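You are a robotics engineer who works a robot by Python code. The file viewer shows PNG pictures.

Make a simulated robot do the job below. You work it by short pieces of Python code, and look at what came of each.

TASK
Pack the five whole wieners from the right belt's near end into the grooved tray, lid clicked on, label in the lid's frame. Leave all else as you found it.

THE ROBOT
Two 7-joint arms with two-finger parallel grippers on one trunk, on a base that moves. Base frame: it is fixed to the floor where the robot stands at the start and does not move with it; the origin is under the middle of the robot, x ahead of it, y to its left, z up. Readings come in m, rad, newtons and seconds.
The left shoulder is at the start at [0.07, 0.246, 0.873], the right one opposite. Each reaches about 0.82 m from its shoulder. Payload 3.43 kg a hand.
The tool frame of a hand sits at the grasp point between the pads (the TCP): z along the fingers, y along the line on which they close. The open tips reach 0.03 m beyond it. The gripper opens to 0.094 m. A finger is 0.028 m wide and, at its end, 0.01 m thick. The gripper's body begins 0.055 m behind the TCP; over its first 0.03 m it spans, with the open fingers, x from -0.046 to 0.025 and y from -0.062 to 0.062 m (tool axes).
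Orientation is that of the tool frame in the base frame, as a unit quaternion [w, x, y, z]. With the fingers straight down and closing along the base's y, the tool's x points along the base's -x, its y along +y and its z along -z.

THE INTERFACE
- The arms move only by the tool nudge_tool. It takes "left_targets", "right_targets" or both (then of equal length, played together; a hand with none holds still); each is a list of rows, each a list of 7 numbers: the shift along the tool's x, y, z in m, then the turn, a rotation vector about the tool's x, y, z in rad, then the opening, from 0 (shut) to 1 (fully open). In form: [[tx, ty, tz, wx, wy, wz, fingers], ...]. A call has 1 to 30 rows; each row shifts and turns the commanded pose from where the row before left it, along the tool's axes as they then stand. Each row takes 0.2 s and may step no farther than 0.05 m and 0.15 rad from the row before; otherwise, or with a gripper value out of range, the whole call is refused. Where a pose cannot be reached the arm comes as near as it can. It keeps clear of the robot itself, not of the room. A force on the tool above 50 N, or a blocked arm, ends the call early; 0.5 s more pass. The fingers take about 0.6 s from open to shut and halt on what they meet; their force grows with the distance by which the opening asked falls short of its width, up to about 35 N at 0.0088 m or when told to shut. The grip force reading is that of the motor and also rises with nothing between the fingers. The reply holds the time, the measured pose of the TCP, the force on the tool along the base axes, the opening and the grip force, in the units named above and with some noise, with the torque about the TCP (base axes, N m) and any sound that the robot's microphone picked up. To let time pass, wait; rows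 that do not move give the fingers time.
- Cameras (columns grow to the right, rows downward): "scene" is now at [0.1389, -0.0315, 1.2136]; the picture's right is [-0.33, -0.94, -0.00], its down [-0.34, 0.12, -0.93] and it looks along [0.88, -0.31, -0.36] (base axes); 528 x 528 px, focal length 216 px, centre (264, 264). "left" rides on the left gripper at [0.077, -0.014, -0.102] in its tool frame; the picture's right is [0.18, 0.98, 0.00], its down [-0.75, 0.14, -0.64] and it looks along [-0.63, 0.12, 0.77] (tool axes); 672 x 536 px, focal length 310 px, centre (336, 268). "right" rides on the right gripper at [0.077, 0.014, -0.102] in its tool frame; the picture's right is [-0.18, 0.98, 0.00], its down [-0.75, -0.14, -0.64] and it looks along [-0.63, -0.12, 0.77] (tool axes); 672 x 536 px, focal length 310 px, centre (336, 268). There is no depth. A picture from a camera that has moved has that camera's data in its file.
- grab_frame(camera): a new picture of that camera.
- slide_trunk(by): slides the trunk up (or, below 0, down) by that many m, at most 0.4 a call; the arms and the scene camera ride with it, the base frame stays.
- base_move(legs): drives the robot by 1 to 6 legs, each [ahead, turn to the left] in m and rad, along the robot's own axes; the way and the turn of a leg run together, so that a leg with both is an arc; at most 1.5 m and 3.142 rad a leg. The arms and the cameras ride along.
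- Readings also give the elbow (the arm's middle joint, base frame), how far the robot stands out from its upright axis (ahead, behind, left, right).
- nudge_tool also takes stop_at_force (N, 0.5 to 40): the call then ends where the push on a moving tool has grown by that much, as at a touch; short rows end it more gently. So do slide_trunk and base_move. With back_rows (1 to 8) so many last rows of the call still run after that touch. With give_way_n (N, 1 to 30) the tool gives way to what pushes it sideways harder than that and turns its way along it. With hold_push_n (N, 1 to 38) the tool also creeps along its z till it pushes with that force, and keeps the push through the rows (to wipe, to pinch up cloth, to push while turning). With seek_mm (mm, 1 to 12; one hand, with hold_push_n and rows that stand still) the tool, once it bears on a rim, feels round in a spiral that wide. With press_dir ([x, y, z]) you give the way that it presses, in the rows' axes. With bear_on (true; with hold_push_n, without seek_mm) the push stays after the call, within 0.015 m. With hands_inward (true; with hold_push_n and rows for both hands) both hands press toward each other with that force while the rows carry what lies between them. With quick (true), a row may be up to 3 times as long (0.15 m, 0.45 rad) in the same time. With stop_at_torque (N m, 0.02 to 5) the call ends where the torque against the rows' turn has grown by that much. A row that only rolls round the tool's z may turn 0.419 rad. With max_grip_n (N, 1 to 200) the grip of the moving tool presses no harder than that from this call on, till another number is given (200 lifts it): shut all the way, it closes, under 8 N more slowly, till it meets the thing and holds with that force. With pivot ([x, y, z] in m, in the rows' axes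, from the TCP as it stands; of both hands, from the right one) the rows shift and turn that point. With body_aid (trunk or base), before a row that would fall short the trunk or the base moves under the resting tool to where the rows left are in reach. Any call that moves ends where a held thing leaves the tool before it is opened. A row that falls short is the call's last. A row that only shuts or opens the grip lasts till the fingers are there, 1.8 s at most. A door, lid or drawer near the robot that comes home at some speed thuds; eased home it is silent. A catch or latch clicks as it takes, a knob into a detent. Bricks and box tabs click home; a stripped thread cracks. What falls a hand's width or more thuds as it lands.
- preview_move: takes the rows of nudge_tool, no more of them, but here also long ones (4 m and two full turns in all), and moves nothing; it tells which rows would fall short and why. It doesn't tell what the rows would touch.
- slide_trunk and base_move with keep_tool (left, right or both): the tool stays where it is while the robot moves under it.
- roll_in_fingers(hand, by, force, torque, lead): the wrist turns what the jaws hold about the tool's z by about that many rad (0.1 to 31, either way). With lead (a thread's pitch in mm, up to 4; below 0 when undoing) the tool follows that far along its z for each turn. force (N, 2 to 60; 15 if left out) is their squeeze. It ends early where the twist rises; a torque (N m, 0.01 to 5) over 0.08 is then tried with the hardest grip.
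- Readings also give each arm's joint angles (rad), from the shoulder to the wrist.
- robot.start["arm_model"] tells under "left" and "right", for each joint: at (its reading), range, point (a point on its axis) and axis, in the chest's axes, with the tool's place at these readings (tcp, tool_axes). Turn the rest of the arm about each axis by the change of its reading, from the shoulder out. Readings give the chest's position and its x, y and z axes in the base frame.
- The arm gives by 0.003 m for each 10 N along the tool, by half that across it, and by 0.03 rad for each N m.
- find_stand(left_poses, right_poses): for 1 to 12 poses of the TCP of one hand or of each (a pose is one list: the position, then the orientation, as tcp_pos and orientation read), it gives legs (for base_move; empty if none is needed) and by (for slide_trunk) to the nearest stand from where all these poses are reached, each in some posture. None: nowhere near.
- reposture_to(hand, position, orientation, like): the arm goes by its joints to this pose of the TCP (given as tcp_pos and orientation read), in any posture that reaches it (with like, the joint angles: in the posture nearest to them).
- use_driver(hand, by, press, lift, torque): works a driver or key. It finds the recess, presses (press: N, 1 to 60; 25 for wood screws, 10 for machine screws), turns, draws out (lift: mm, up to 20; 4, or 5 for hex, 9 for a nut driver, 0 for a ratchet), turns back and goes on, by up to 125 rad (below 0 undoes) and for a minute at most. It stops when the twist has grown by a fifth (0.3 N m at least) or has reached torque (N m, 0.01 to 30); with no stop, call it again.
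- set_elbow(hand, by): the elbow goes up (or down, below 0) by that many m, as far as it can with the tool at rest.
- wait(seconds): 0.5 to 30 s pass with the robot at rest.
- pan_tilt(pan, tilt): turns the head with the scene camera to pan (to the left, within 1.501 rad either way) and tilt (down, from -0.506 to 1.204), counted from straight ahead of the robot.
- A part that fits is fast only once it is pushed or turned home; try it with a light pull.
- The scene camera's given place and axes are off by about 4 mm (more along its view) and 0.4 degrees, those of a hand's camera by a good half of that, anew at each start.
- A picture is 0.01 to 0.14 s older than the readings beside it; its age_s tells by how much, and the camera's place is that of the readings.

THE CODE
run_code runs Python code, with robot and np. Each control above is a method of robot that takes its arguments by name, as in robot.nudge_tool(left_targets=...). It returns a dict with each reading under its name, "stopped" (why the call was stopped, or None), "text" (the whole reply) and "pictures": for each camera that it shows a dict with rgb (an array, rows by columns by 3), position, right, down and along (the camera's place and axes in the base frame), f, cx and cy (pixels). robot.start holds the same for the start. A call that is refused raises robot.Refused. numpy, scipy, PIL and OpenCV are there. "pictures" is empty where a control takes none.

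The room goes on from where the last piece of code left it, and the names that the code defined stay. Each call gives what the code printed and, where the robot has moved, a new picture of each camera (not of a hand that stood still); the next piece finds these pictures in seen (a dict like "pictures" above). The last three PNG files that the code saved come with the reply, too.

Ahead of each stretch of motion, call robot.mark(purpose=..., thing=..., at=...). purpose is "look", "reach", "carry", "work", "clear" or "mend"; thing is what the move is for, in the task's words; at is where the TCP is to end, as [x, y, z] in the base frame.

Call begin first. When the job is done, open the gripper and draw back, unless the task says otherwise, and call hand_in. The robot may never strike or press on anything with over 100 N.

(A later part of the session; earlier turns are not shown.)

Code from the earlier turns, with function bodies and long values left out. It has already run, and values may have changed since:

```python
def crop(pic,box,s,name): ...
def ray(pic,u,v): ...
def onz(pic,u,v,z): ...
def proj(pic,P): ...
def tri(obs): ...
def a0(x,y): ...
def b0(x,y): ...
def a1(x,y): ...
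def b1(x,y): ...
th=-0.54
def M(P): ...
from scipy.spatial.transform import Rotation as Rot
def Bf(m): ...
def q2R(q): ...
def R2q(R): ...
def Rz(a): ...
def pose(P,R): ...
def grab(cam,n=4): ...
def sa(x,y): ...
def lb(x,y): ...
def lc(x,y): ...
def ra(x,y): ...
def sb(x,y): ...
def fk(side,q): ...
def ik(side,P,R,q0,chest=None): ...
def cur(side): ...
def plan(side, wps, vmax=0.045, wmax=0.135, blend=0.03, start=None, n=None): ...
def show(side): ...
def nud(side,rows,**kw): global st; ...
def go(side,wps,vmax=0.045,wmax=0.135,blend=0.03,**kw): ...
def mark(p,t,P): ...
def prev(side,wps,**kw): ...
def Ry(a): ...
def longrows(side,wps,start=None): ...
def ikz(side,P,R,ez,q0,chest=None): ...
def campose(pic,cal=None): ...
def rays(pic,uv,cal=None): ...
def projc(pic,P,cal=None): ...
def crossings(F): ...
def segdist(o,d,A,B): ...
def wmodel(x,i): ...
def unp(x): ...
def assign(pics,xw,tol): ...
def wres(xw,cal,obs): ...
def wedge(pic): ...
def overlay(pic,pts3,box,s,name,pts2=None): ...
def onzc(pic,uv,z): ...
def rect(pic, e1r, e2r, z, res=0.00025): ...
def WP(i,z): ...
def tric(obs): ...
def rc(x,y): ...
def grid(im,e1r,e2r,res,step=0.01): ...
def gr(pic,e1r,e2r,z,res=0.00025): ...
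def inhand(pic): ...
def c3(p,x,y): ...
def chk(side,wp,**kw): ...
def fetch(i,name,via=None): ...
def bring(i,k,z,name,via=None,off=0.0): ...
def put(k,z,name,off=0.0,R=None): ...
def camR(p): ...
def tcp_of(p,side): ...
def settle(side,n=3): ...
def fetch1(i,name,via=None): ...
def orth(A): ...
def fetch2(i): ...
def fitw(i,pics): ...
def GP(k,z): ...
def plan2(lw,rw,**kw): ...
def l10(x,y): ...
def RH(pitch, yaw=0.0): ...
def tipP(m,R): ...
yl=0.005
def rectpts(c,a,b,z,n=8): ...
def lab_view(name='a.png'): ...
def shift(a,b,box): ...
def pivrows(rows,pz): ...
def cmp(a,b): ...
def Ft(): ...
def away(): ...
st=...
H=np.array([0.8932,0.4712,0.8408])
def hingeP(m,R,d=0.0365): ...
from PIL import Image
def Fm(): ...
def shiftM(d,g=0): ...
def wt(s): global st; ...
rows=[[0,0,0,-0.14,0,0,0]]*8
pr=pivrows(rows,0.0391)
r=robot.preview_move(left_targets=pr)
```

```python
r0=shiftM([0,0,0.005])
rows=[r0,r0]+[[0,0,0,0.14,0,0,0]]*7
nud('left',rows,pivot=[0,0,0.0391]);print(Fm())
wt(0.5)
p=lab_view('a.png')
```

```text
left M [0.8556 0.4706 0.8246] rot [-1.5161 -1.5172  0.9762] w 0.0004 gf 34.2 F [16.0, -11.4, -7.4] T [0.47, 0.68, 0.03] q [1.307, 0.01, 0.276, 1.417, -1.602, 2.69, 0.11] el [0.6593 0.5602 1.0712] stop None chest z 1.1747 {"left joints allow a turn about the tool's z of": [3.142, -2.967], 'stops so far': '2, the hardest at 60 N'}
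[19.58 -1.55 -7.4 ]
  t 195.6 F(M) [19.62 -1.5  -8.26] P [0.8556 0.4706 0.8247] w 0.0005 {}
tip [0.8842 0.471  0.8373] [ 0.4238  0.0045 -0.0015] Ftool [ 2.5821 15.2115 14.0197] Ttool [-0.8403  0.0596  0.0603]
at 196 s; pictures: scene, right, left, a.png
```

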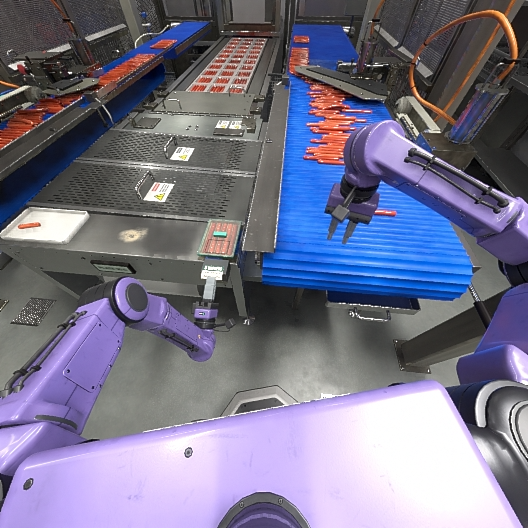

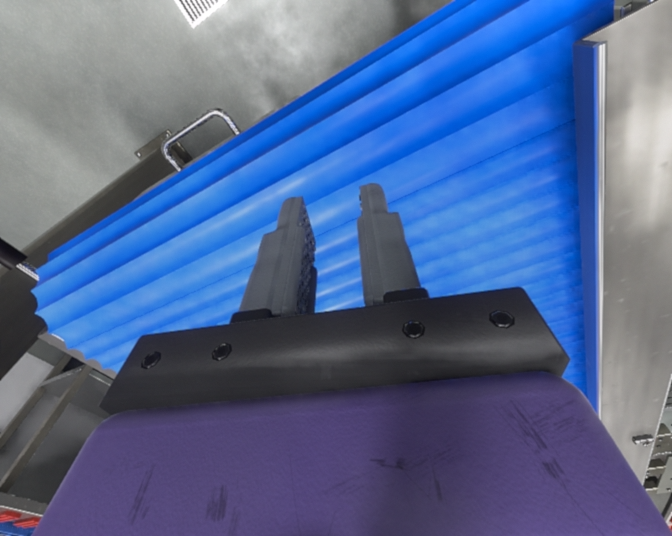

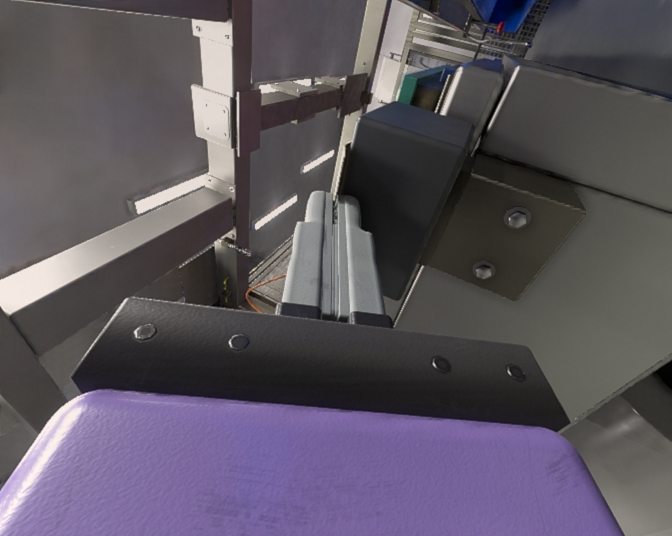

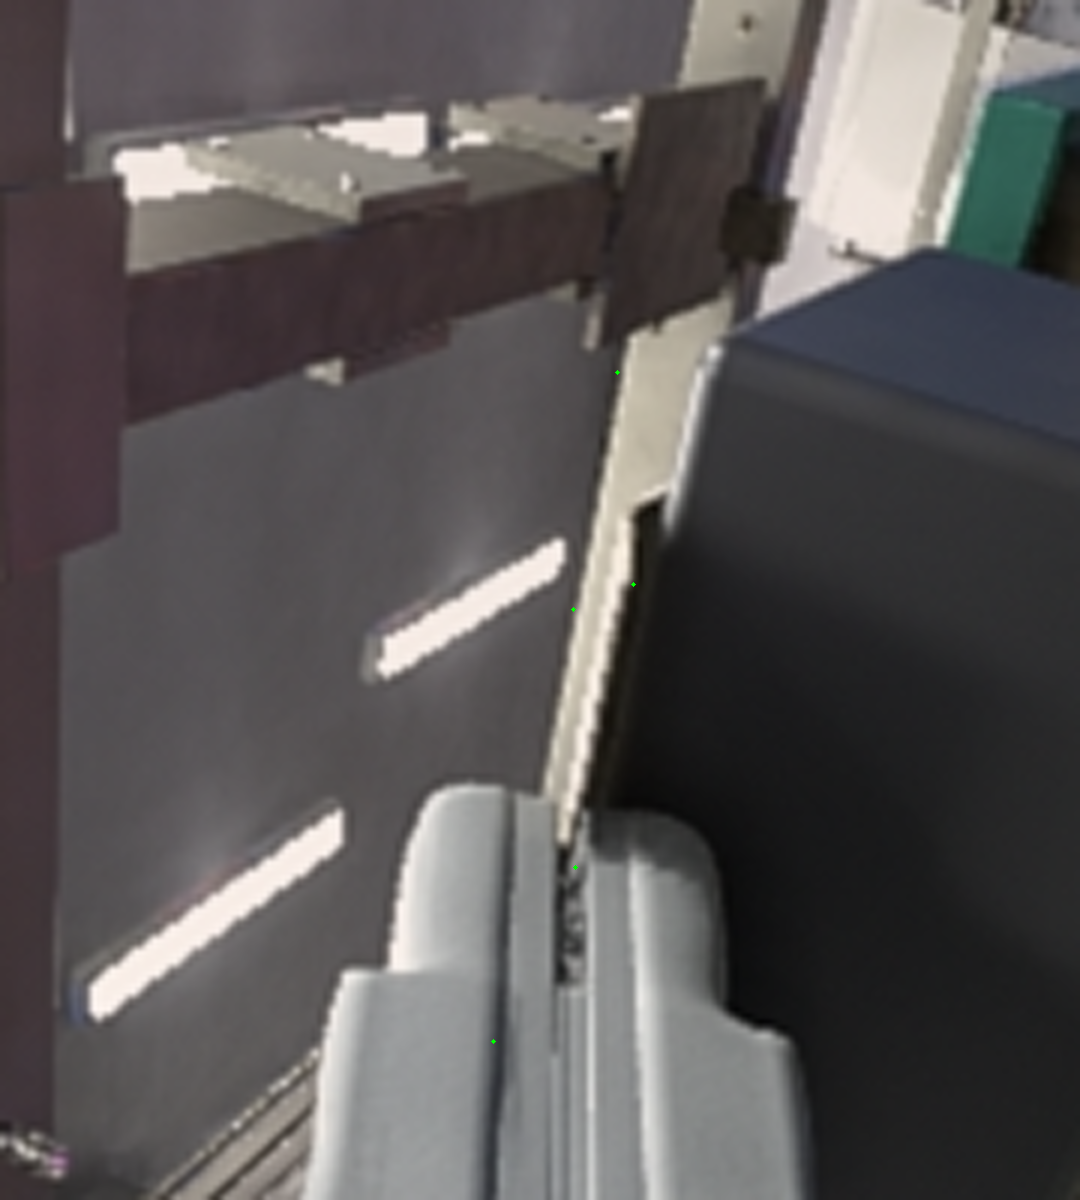

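```python
mark('work','label',hingeP(H,RH(0.9,yl),0.039))
r0=shiftM([0.0045,0,0.0005])
rows=[r0,r0]+[[0,0,0,-0.135,0,0,0]]*10
nud('left',rows,pivot=[0,0,0.0391]);print(Fm())
wt(0.5)
p=lab_view('a.png')
```

```text
left M [0.8675 0.471  0.8724] rot [-0.5145 -0.5005  1.5191] w 0.0004 gf 33.5 F [-4.3, 1.7, -12.1] T [-0.04, 0.51, -0.08] q [2.117, 0.253, 0.485, 2.002, 0.443, 0.646, 0.393] el [0.6279 0.6159 1.3027] stop None chest z 1.1751 {"left joints allow a turn about the tool's z of": [1.92, -4.538], 'stops so far': '2, the hardest at 60 N'}
[ -4.56  -0.75 -12.1 ]
  t 199.0 F(M) [ -6.37  -0.82 -11.66] P [0.8674 0.471  0.8723] w 0.0004 {}
tip [0.8864 0.4713 0.8488] [-0.9215  0.006  -0.0101] Ftool [ 0.402  11.1679  4.837 ] Ttool [-0.4194  0.1334 -0.0821]
at 199 s; pictures: scene, right, left, a.png
```

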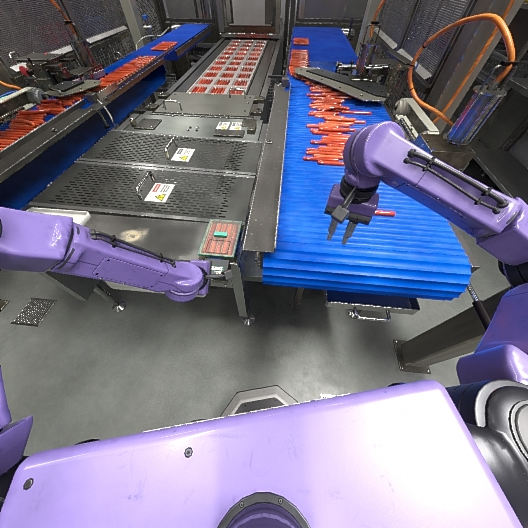

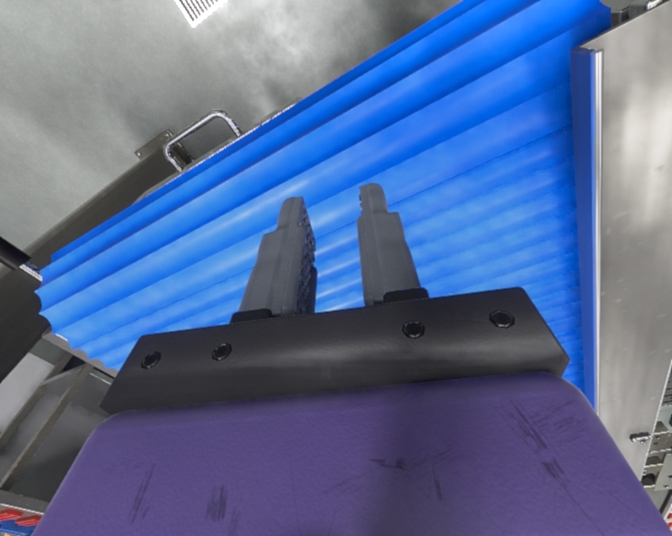

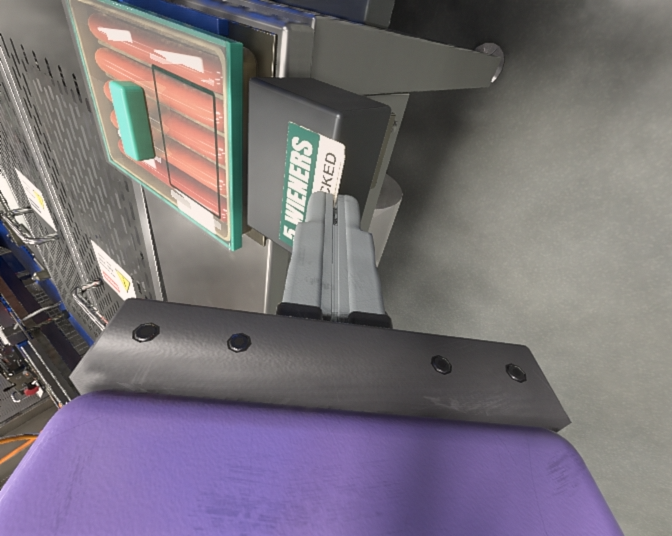

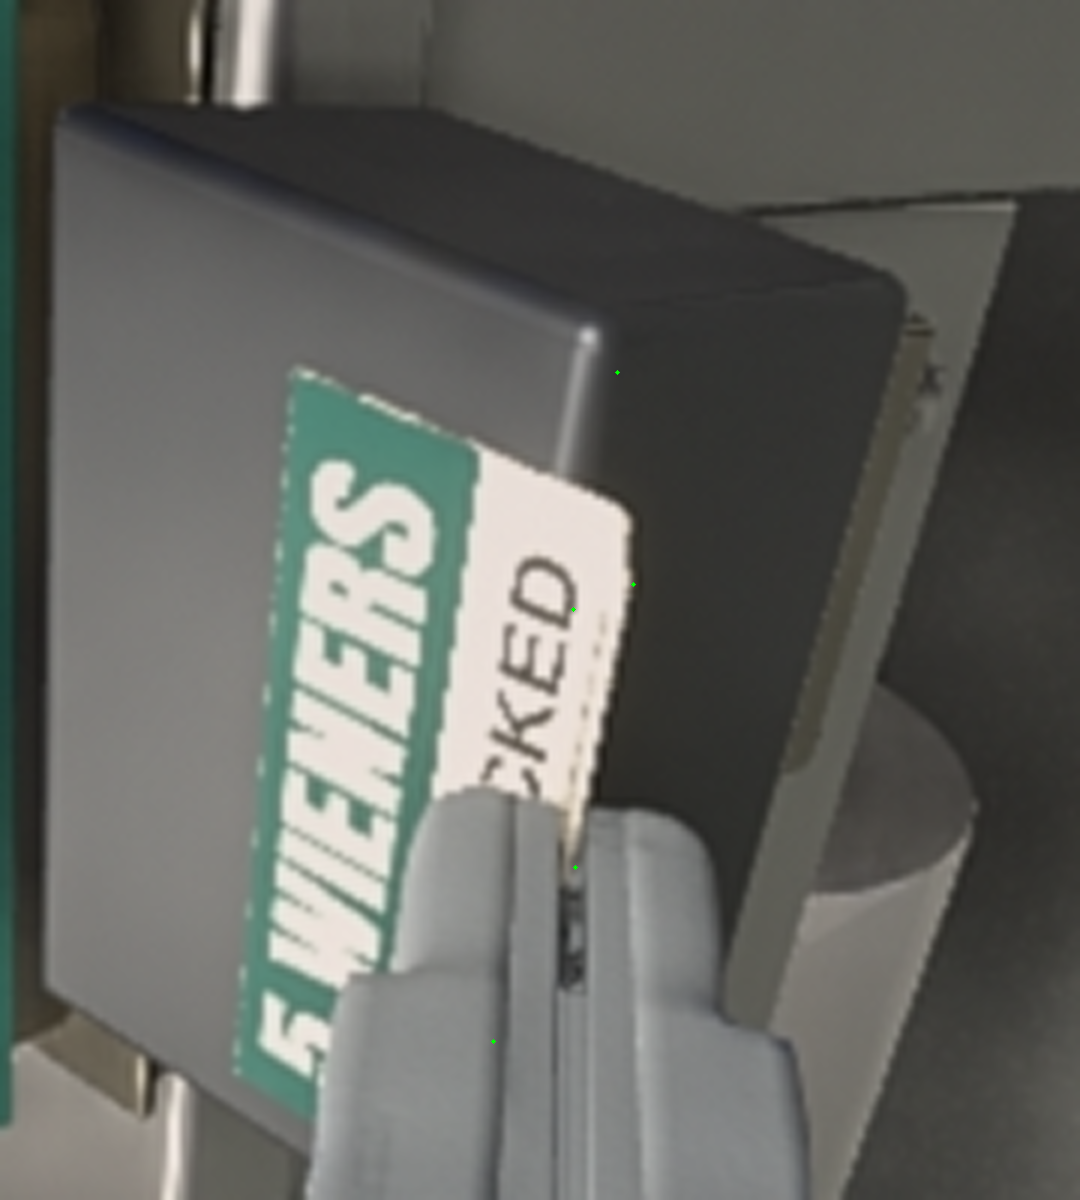

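```python
fs=[]
for i in range(14):
    r=robot.grab_frame(camera='left')
    if 'left_wrist_force' in r: fs.append([r['t']]+list(r['left_wrist_force'])+list(r['left_torque'])+list(r['right_wrist_force'])+[r['left_gripper_width']*1000,r['left_grip_force']])
    else: print(r['text']);break
if fs:
    fs=np.array(fs);print(fs);print(fs.std(0))
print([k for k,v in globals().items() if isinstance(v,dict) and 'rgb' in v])
import os;print(sorted(os.listdir('.')))
```

```text
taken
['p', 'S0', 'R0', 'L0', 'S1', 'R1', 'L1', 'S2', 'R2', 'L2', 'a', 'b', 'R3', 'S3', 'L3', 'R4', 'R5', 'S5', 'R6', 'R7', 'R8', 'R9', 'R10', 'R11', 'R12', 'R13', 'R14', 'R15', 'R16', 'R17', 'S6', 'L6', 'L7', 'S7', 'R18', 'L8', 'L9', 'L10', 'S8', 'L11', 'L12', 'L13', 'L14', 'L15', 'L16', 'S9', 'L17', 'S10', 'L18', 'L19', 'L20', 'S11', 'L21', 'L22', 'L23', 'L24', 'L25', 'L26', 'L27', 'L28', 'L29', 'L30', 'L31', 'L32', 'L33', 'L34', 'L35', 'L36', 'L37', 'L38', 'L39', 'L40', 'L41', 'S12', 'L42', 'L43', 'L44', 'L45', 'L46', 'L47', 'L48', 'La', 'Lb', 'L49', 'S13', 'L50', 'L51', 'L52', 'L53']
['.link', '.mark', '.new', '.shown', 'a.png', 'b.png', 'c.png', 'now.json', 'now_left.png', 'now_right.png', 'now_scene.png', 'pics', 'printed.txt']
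at 199 s; pictures: none, as the robot has not moved
```

```python
import cv2
for k in ['L%d'%i for i in range(17,54)]+['La','Lb']:
    q=globals()[k]
    if 'tcp' in q:
        P,R=q['tcp'];print(k,'tip',np.round(M(P+R[:,2]*.03),4),'rot',np.round(Rot.from_matrix(RH(0,yl).T@R).as_rotvec(),3))
```

```text
L17 tip [0.8596 0.4704 0.8392] rot [-0.006  0.004 -0.001]
L18 tip [0.8849 0.47   0.8409] rot [ 0.002 -0.004  0.   ]
L19 tip [0.8866 0.4689 0.84  ] rot [ 0.001 -0.005  0.   ]
L20 tip [0.8867 0.4703 0.8415] rot [-0.013 -0.007 -0.001]
L21 tip [0.8852 0.4702 0.8415] rot [ 0.001 -0.003  0.001]
L22 tip [0.8866 0.4696 0.8414] rot [-0.082 -0.005 -0.002]
L23 tip [0.8867 0.4696 0.8424] rot [-0.284 -0.004 -0.003]
L24 tip [0.8871 0.4688 0.8443] rot [-0.601 -0.005 -0.001]
L25 tip [0.8888 0.4699 0.8464] rot [-0.975 -0.003 -0.001]
L26 tip [0.8881 0.4702 0.8464] rot [-0.981 -0.002 -0.001]
L27 tip [0.888  0.4702 0.8465] rot [-0.983 -0.001 -0.001]
L28 tip [0.8858 0.4686 0.841 ] rot [ 0.003 -0.001  0.001]
L29 tip [0.896  0.469  0.8404] rot [-0.005 -0.006  0.001]
L30 tip [0.8962 0.4689 0.8407] rot [-0.006 -0.006 -0.   ]
L31 tip [0.896  0.4712 0.8415] rot [-0.008 -0.006 -0.   ]
L32 tip [0.896  0.4695 0.8411] rot [-0.02  -0.005  0.001]
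L33 tip [0.8962 0.4699 0.8401] rot [-0.004 -0.006  0.001]
L34 tip [0.8946 0.469  0.8408] rot [-0.058 -0.004 -0.003]
L35 tip [0.8856 0.4697 0.8414] rot [-0.001 -0.004  0.   ]
L36 tip [0.8905 0.4697 0.8474] rot [-1.304  0.001 -0.003]
L37 tip [0.894  0.4696 0.8479] rot [-1.847  0.003 -0.006]
L38 tip [0.894  0.4692 0.8483] rot [-1.852  0.004 -0.007]
L39 tip [0.8926 0.468  0.8492] rot [-1.544 -0.003 -0.002]
L40 tip [0.8839 0.4702 0.84  ] rot [-0.002 -0.002 -0.003]
L41 tip [0.8847 0.4696 0.8403] rot [-0.012 -0.003 -0.002]
L42 tip [0.8825 0.4697 0.8409] rot [-0.006 -0.003 -0.   ]
L43 tip [0.8977 0.4705 0.8404] rot [-0.006 -0.004 -0.002]
L44 tip [0.8964 0.4702 0.8408] rot [ 0.009 -0.007 -0.001]
L45 tip [0.8975 0.4702 0.8397] rot [-0.013  0.004  0.015]
L46 tip [0.8964 0.4701 0.8471] rot [-0.015 -0.004  0.   ]
L47 tip [0.8954 0.4697 0.8403] rot [-0.007 -0.003 -0.001]
L48 tip [0.8969 0.4698 0.8416] rot [-0.043 -0.003 -0.   ]
L49 tip [0.8968 0.4697 0.8406] rot [-0.044 -0.003 -0.001]
L50 tip [0.8966 0.4702 0.8406] rot [ 0.006 -0.046 -0.002]
L51 tip [0.8949 0.4685 0.8399] rot [-0.003  0.004 -0.001]
L52 tip [0.8934 0.4695 0.8411] rot [-0.008  0.009 -0.002]
L53 tip [0.8871 0.473  0.8462] rot [-0.505  0.002 -0.003]
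La tip [0.8907 0.4671 0.8388] rot [0.009 0.011 0.001]
Lb tip [0.8968 0.4697 0.8406] rot [-0.044 -0.003 -0.001]
at 199 s; pictures: none, as the robot has not moved
```

```python
def mont(keys,box,s,name,ncol=3):
    ims=[]
    for k in keys:
        q=globals()[k] if isinstance(k,str) else k
        im=np.clip(q['rgb'],0,255).astype(np.uint8)[box[1]:box[3],box[0]:box[2]]
        im=cv2.resize(im,None,fx=s,fy=s,interpolation=cv2.INTER_CUBIC).copy()
        cv2.putText(im,k if isinstance(k,str) else 'now',(5,25),0,0.8,(255,255,0),2);ims.append(im)
    while len(ims)%ncol: ims.append(ims[0]*0)
    Image.fromarray(np.vstack([np.hstack(ims[i:i+ncol]) for i in range(0,len(ims),ncol)])).save(name)
L54=p
mont(['L18','L19','L35','L40','L41','L42'],(300,95,380,215),5,'a.png')
mont(['L25','L27','L54','L36','L38','L39'],(260,95,370,260),4,'b.png')
```

```text
at 199 s; pictures: a.png, b.png
```

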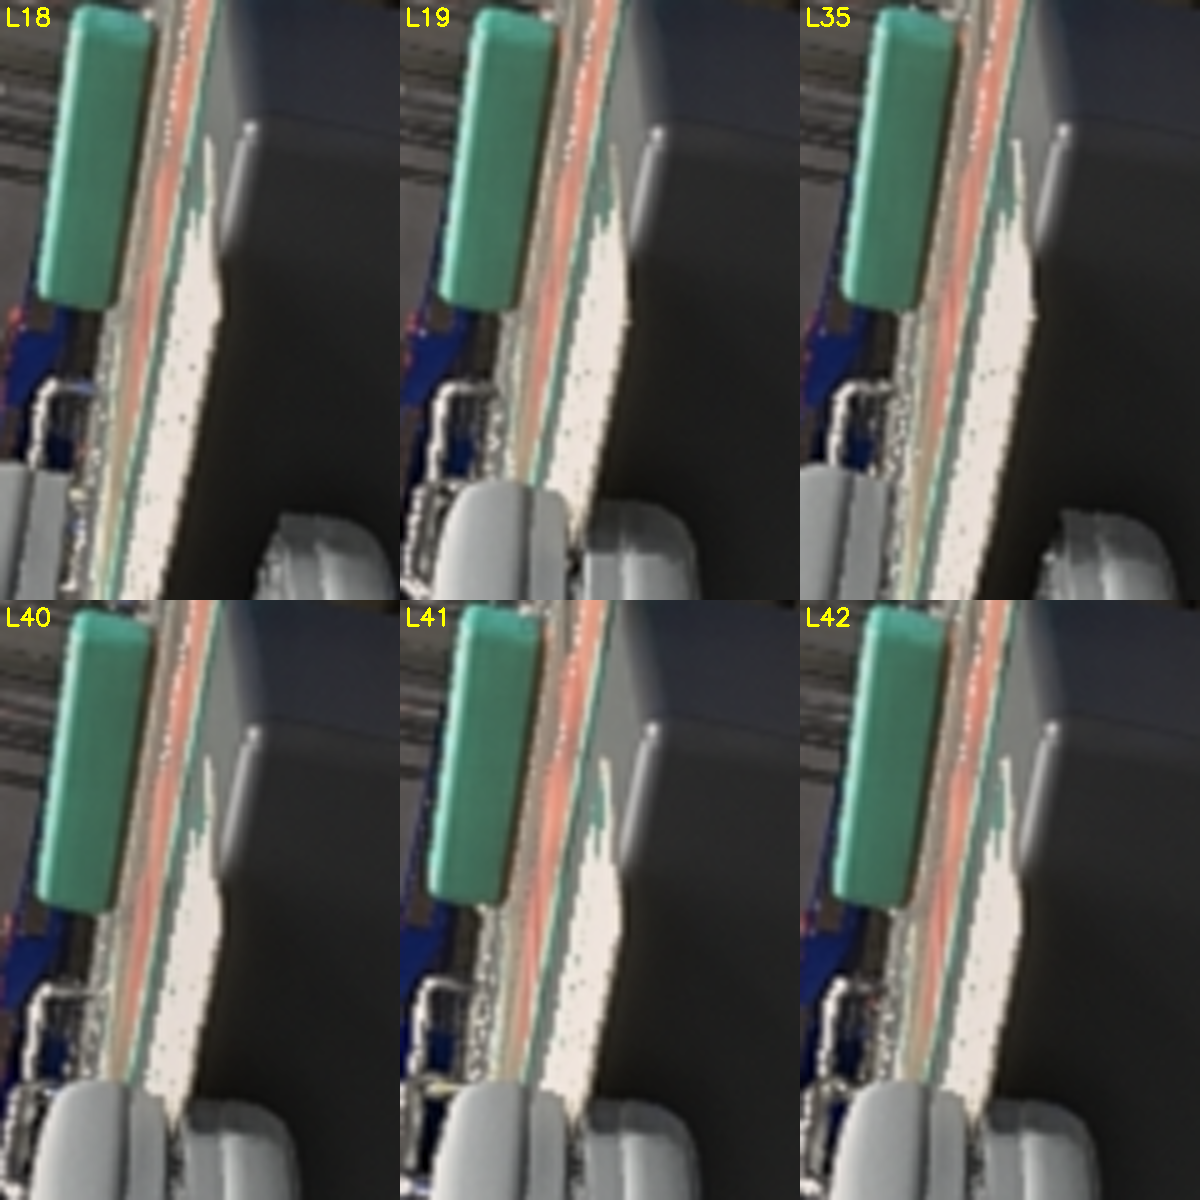

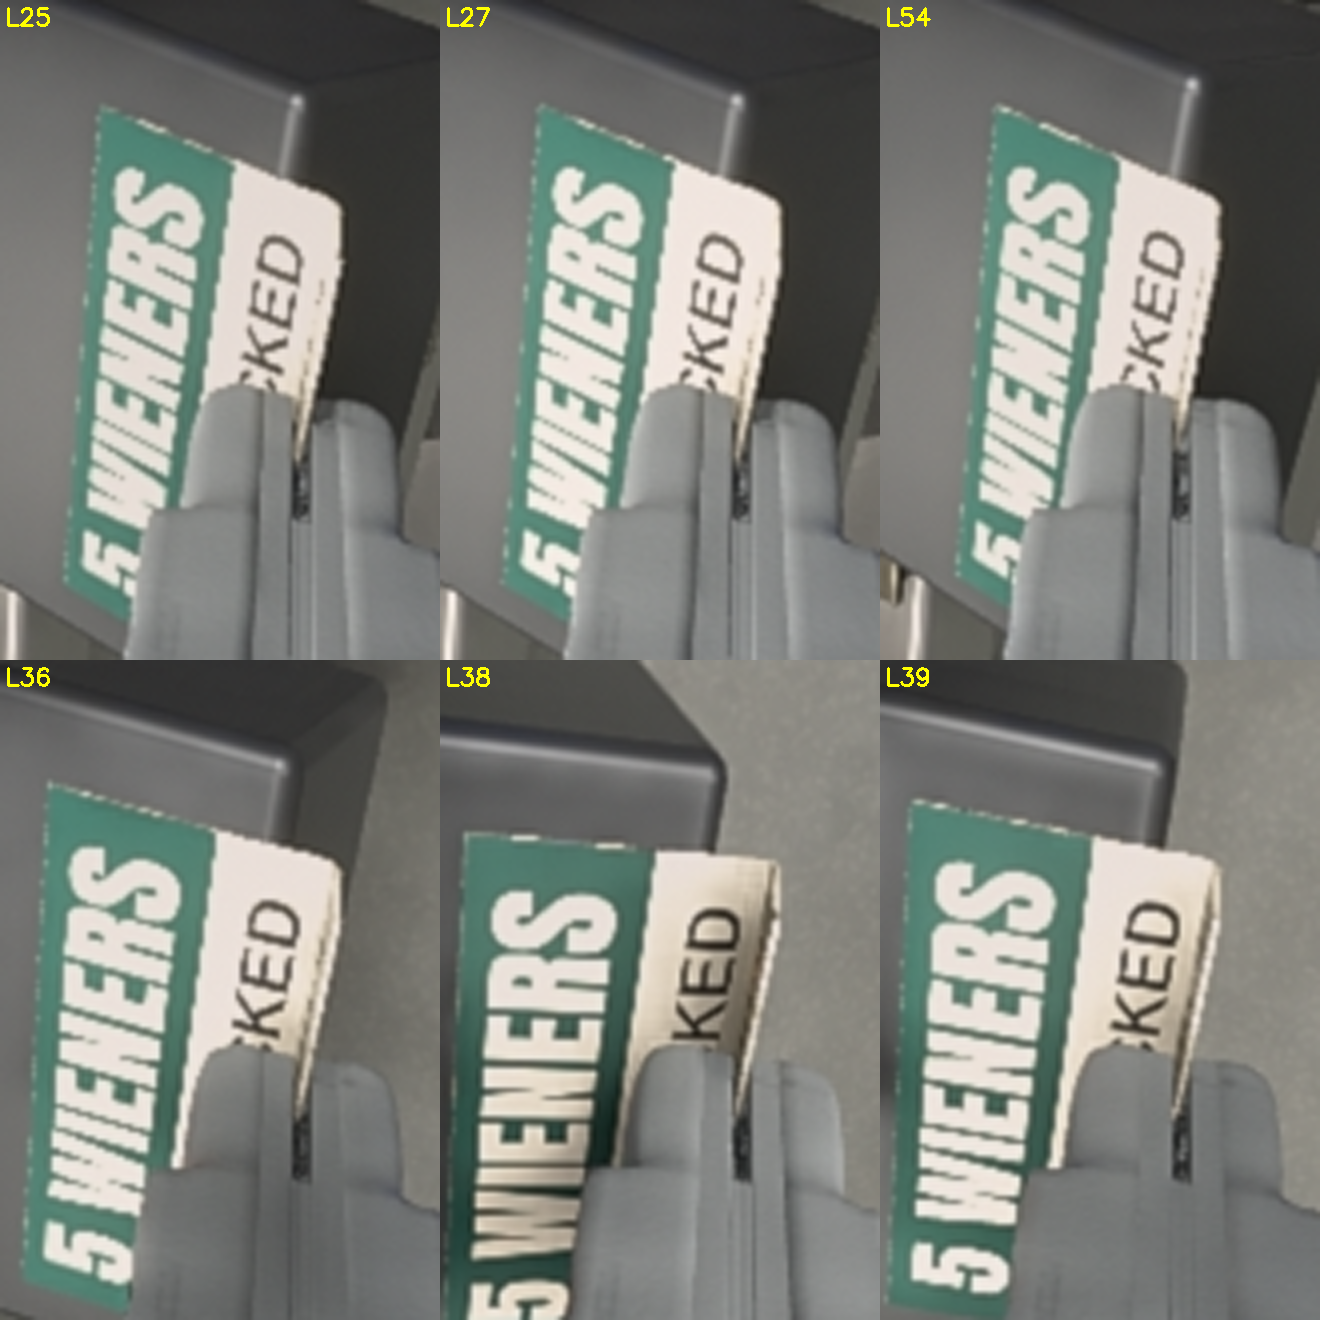

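```python
mark('work','label',hingeP(H,RH(1.54,yl),0.039))
r0=shiftM([-0.002,0,0]);r0[3]=-0.13
rows=[r0]+[[0,0,0,-0.13,0,0,0]]*4
nud('left',rows,pivot=[0,0,0.0395]);print(Fm())
wt(0.5)
L55=p=lab_view('a.png')
```

```text
left M [0.8916 0.4704 0.8804] rot [-0.0144 -0.0063  1.58  ] w 0.0003 gf 33.0 F [-2.7, -0.2, -11.6] T [-0.21, 0.21, 0.13] q [2.03, 0.134, 0.576, 1.471, 2.073, 0.953, -1.29] el [0.6503 0.5859 1.2798] stop None chest z 1.1743 {"left joints allow a turn about the tool's z of": [1.745, -4.538], 'stops so far': '2, the hardest at 60 N'}
[ -2.21  -1.56 -11.6 ]
  t 201.2 F(M) [ -3.18  -2.77 -10.91] P [0.8916 0.4704 0.8804] w 0.0003 {}
tip [0.8924 0.4709 0.8509] [-1.5539 -0.0004 -0.0098] Ftool [ 2.1211  3.5453 11.3548] Ttool [-0.1537  0.1687 -0.1638]
at 201 s; pictures: scene, left, a.png
```

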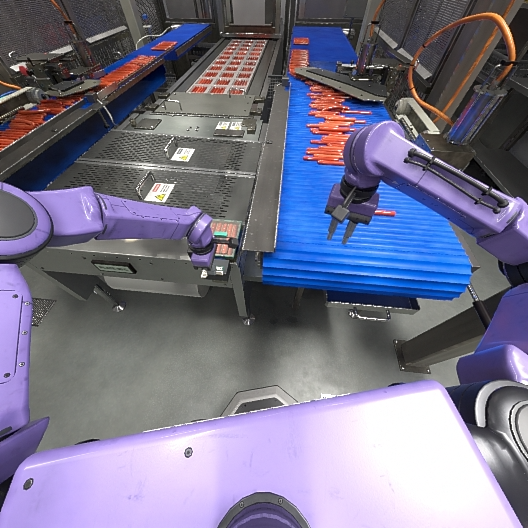

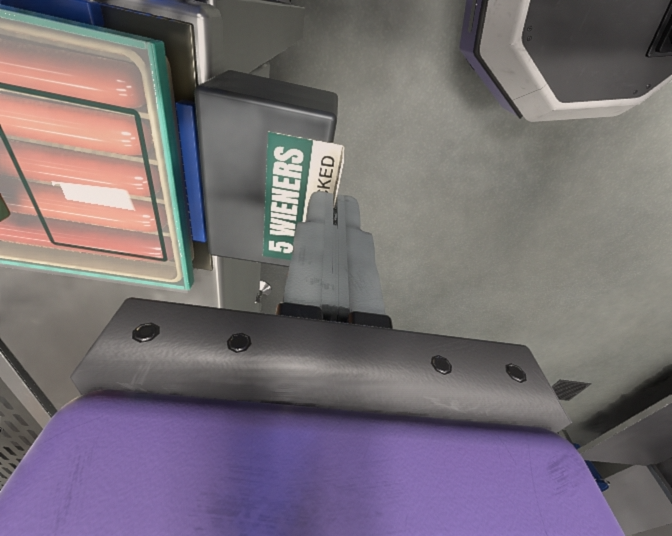

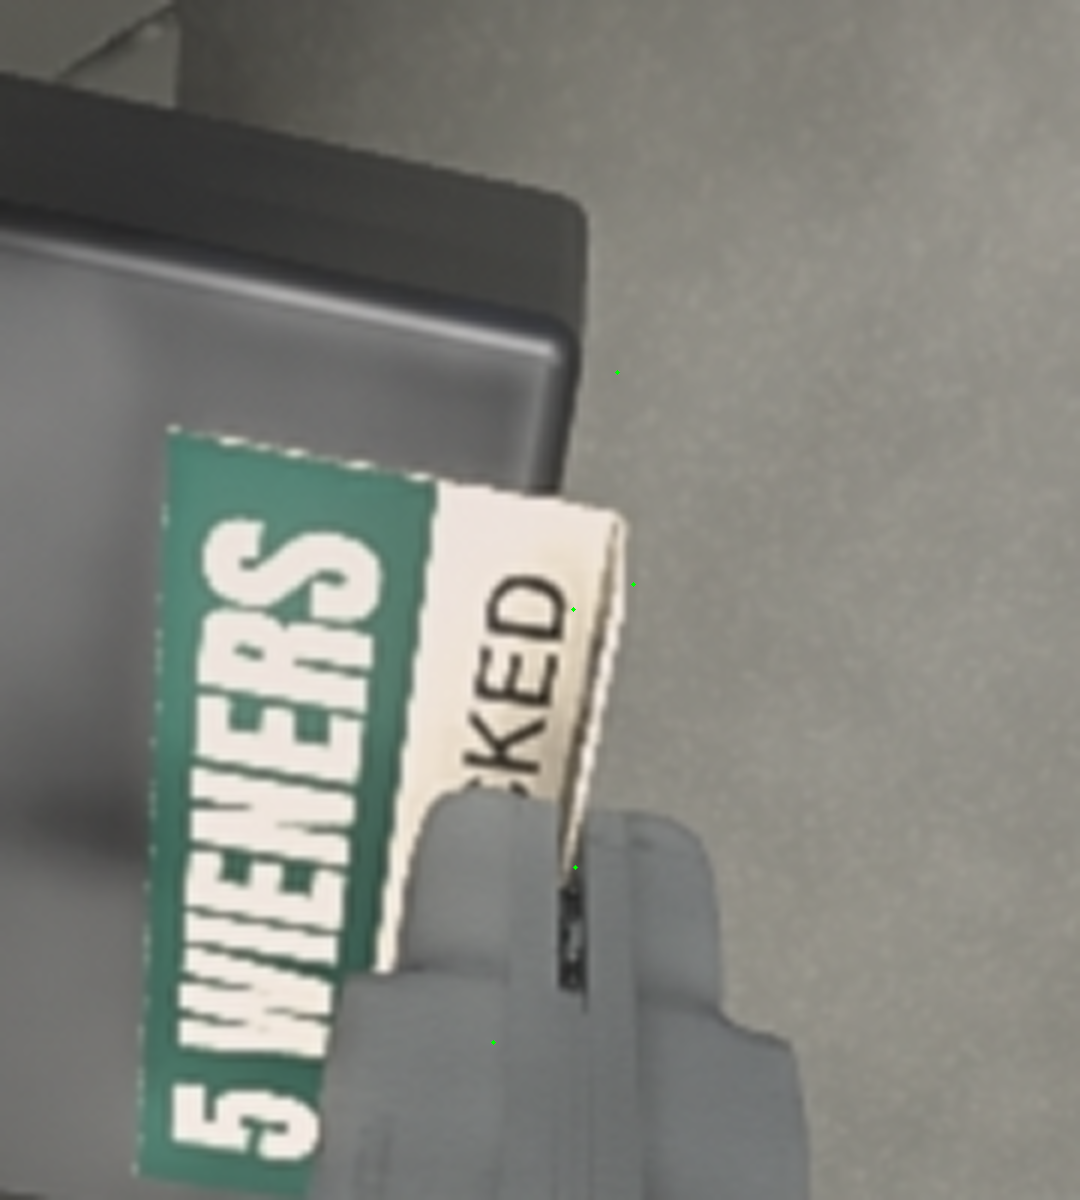

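```python
nud('left',[[0,0,0,0,0,-0.015,0]]*3,stop_at_torque=1.4);print(Fm())
wt(0.5);Ft()
L56=p=lab_view('a.png')
```

```text
left M [0.8917 0.4703 0.8803] rot [-0.0151 -0.0042  1.5971] w 0.0004 gf 33.8 F [-2.8, 1.1, -10.5] T [-0.01, 0.21, -0.51] q [2.032, 0.133, 0.574, 1.475, 2.073, 0.951, -1.269] el [0.6518 0.5819 1.28  ] stop None chest z 1.1751 {"left joints allow a turn about the tool's z of": [1.745, -4.538], 'stops so far': '2, the hardest at 60 N'}
[ -2.97  -0.5  -10.5 ]
  t 202.6 F(M) [ -3.44   0.27 -10.73] P [0.8916 0.4704 0.8804] w 0.0003 {}
   Ftool [-0.444   3.5784 10.6783] T [-0.104  -0.0288  0.4596]
tip [0.8929 0.4694 0.8508] [-1.5561 -0.0104 -0.0233] Ftool [-0.5392  3.6181 10.1444] Ttool [-0.1041 -0.0286  0.4596]
at 203 s; pictures: scene, a.png
```

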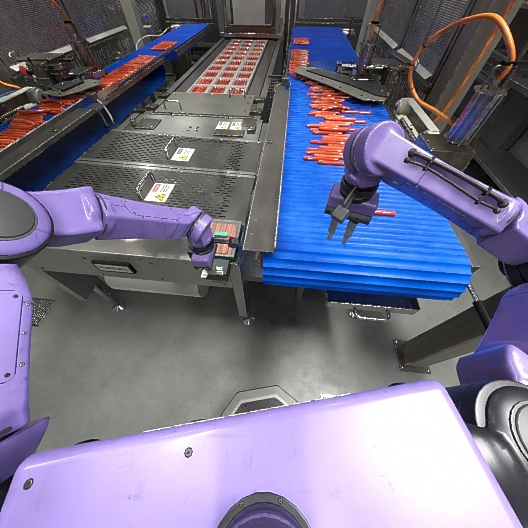

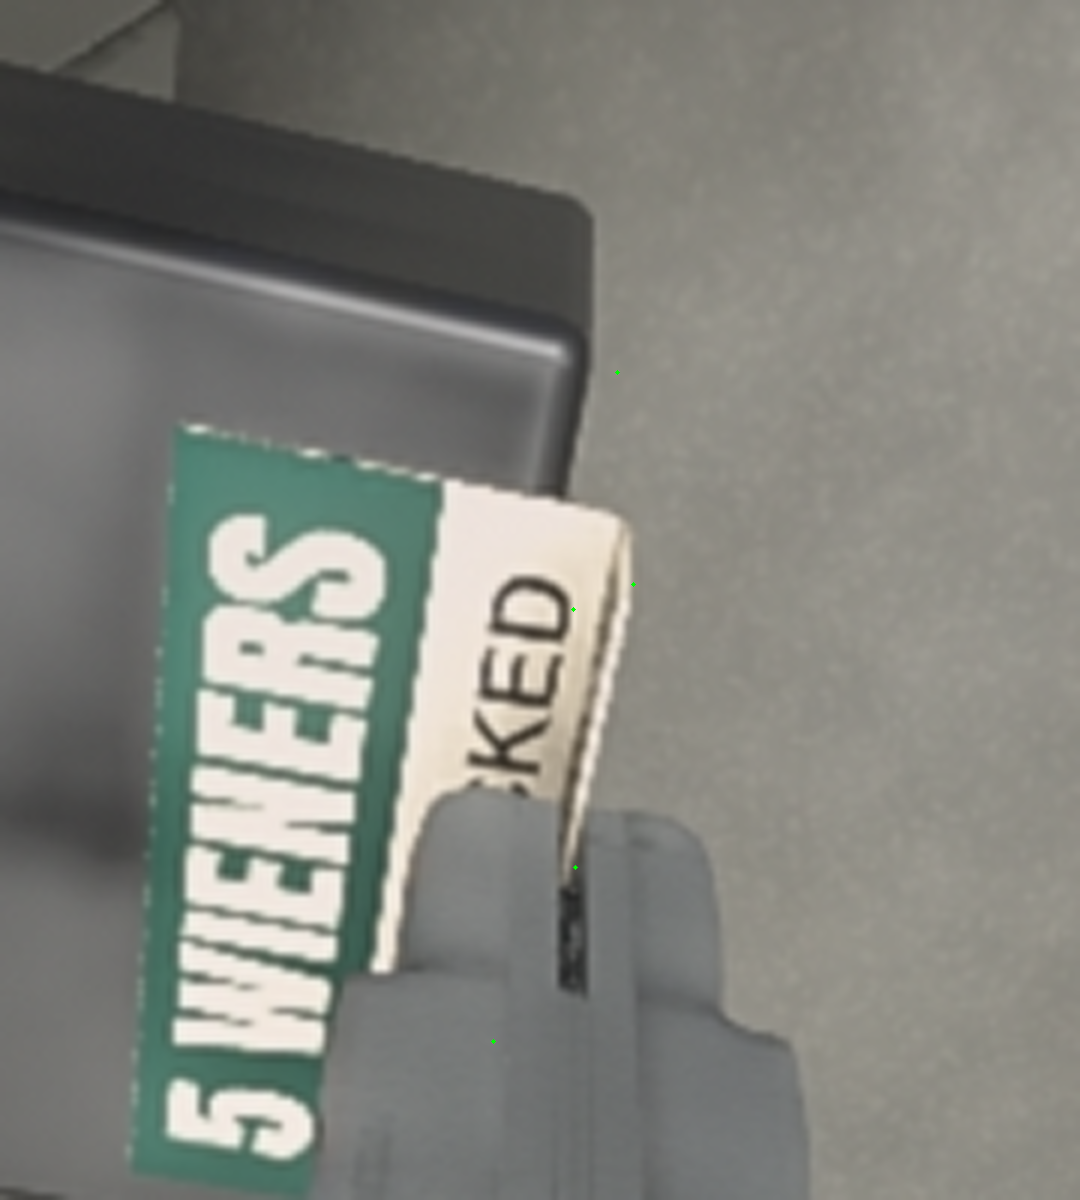

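```python
nud('left',[[0,0,0,0,0,-0.02,0]]*4,stop_at_torque=0.9);print(Fm())
wt(0.5);Ft()
L57=p=lab_view('a.png')
```

```text
left M [0.8918 0.4705 0.8804] rot [-0.0217 -0.006   1.6616] w 0.0016 gf 35.2 F [-3.9, 0.5, -7.9] T [0.14, 0.06, -0.83] q [2.033, 0.133, 0.572, 1.475, 2.082, 0.944, -1.206] el [0.6514 0.5821 1.2783] stop None chest z 1.1751 {"left joints allow a turn about the tool's z of": [1.92, -4.538], 'stops so far': '2, the hardest at 60 N'}
[-3.6  -1.58 -7.9 ]
  t 204.2 F(M) [-3.16 -1.23 -8.27] P [0.8918 0.4705 0.8804] w 0.0016 {}
   Ftool [0.849  3.3959 8.2232] T [-0.1418 -0.0553  0.8096]
tip [0.8923 0.4712 0.8511] [-1.5528 -0.0613 -0.0763] Ftool [1.5104 3.6977 8.3562] Ttool [-0.1414 -0.0559  0.8096]
at 204 s; pictures: scene, left, a.png
```

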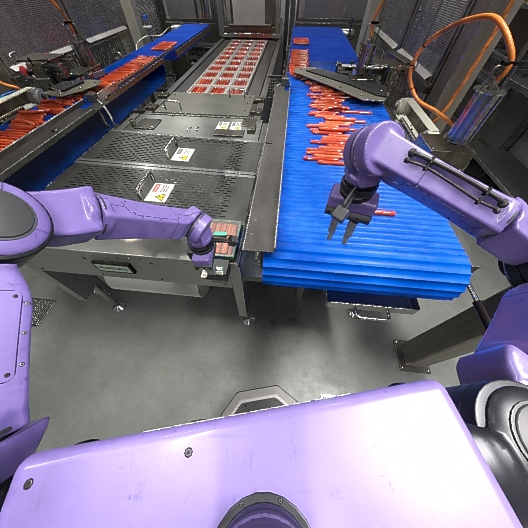

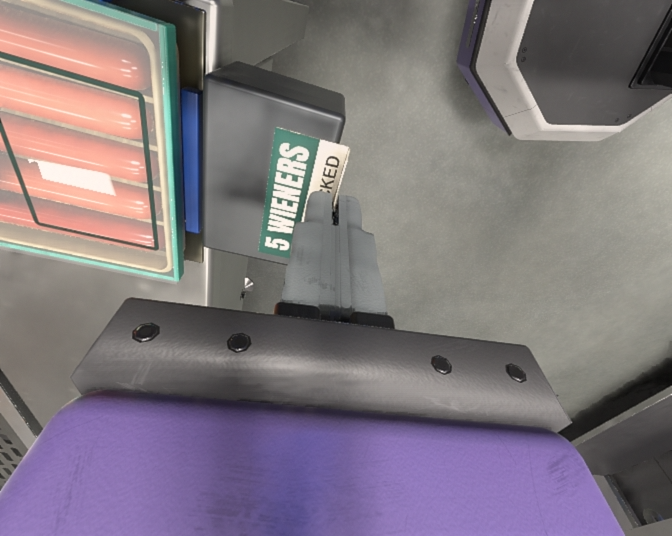

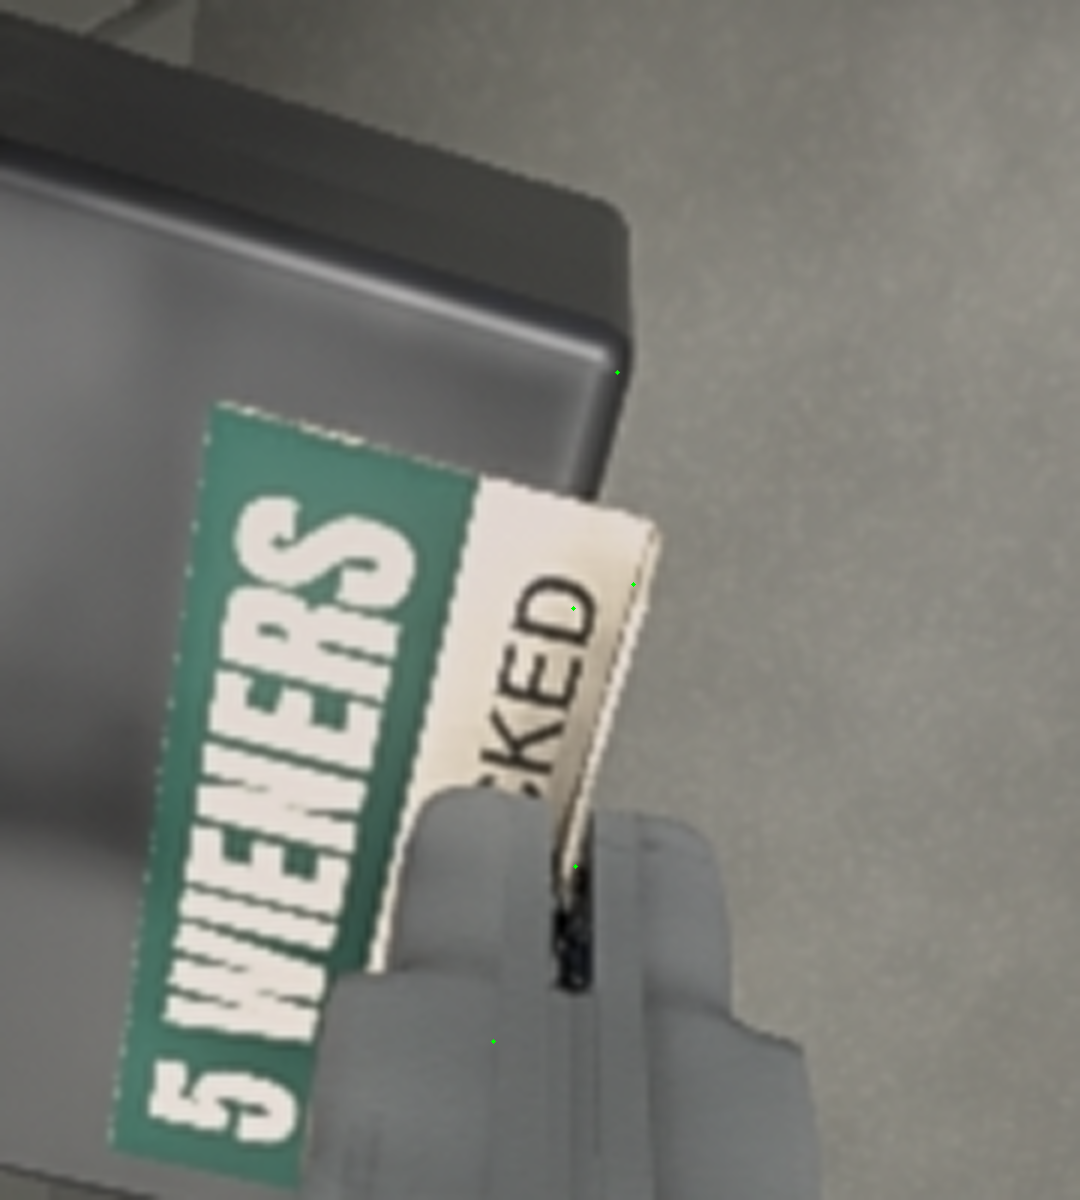

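```python
rows=[]
for i in range(3):
    r0=shiftM([-0.0015,0,-0.0028]);r0[5]=0.037;rows.append(r0)
nud('left',rows);print(Fm())
wt(0.7);Ft()
L58=p=lab_view('a.png')
```

```text
left M [0.8901 0.47   0.8799] rot [-0.0362 -0.0193  1.5826] w 0.0002 gf 33.1 F [2.2, -1.2, 8.2] T [-0.11, -0.09, -0.03] q [2.033, 0.145, 0.579, 1.491, 2.051, 0.927, -1.253] el [0.6484 0.5835 1.2833] stop None chest z 1.1754 {"left joints allow a turn about the tool's z of": [1.745, -4.538], 'stops so far': '2, the hardest at 60 N'}
[2.5 0.1 8.2]
  t 205.9 F(M) [ 2.17 -0.28  7.6 ] P [0.8901 0.4699 0.8799] w 0.0002 {}
   Ftool [ 0.3638 -2.4382 -7.516 ] T [0.0949 0.1664 0.0548]
tip [0.892  0.471  0.8513] [-1.5357 -0.0047 -0.0123] Ftool [ 0.603  -2.1121 -8.1281] Ttool [0.0948 0.1665 0.0547]
at 206 s; pictures: scene, left, a.png
```

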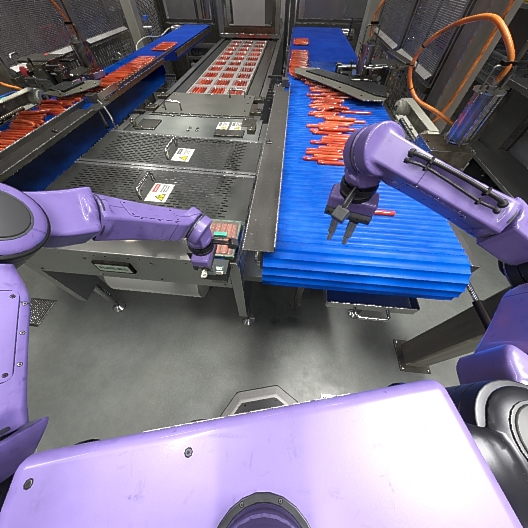

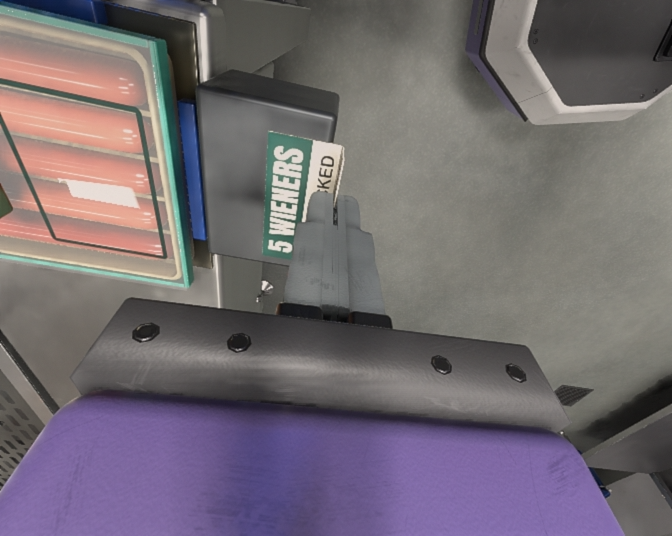

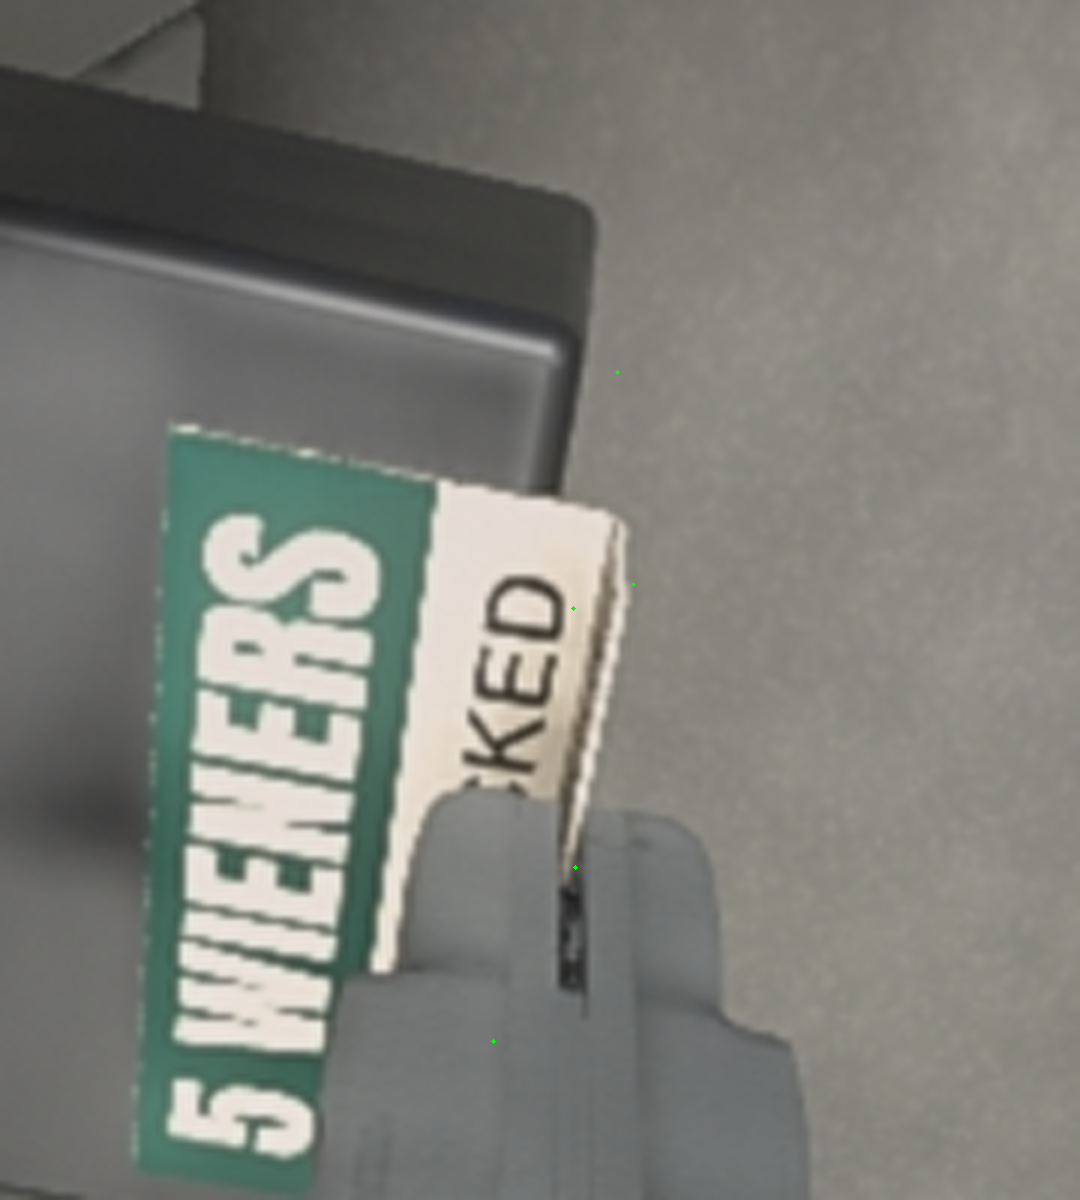

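```python
mark('work','label',hingeP(H+np.array([-0.003,0,0.003]),RH(0,yl),0.04))
r0=shiftM([-0.0015,0,0.0055]);r0[3]=0.14
rows=[r0]+[[0,0,0,0.14,0,0,0]]*10
nud('left',rows,pivot=[0,0,0.040]);print(Fm())
wt(0.5);Ft()
L59=p=lab_view('a.png')
mont(['L35','L40','L59'],(300,95,380,215),5,'b.png')
```

```text
left M [0.8516 0.4683 0.8418] rot [-1.1917 -1.2023  1.2257] w 0.0002 gf 33.4 F [2.6, -8.9, -9.3] T [0.24, 0.29, -0.24] q [1.569, 0.208, 0.407, 1.857, -1.086, 2.018, 0.417] el [0.657  0.6127 1.1462] stop None chest z 1.1748 {"left joints allow a turn about the tool's z of": [3.84, -2.793], 'stops so far': '2, the hardest at 60 N'}
[ 6.81 -6.3  -9.3 ]
  t 209.4 F(M) [ 6.14 -6.1  -7.99] P [0.8516 0.4683 0.8419] w 0.0002 {}
   Ftool [6.1436 7.8675 6.2552] T [-0.3188  0.1774  0.0729]
tip [0.8816 0.4689 0.8405] [-0.0226 -0.0068 -0.0024] Ftool [6.2146 7.7724 6.3614] Ttool [-0.3186  0.1777  0.0731]
at 209 s; pictures: scene, left, a.png, b.png
```

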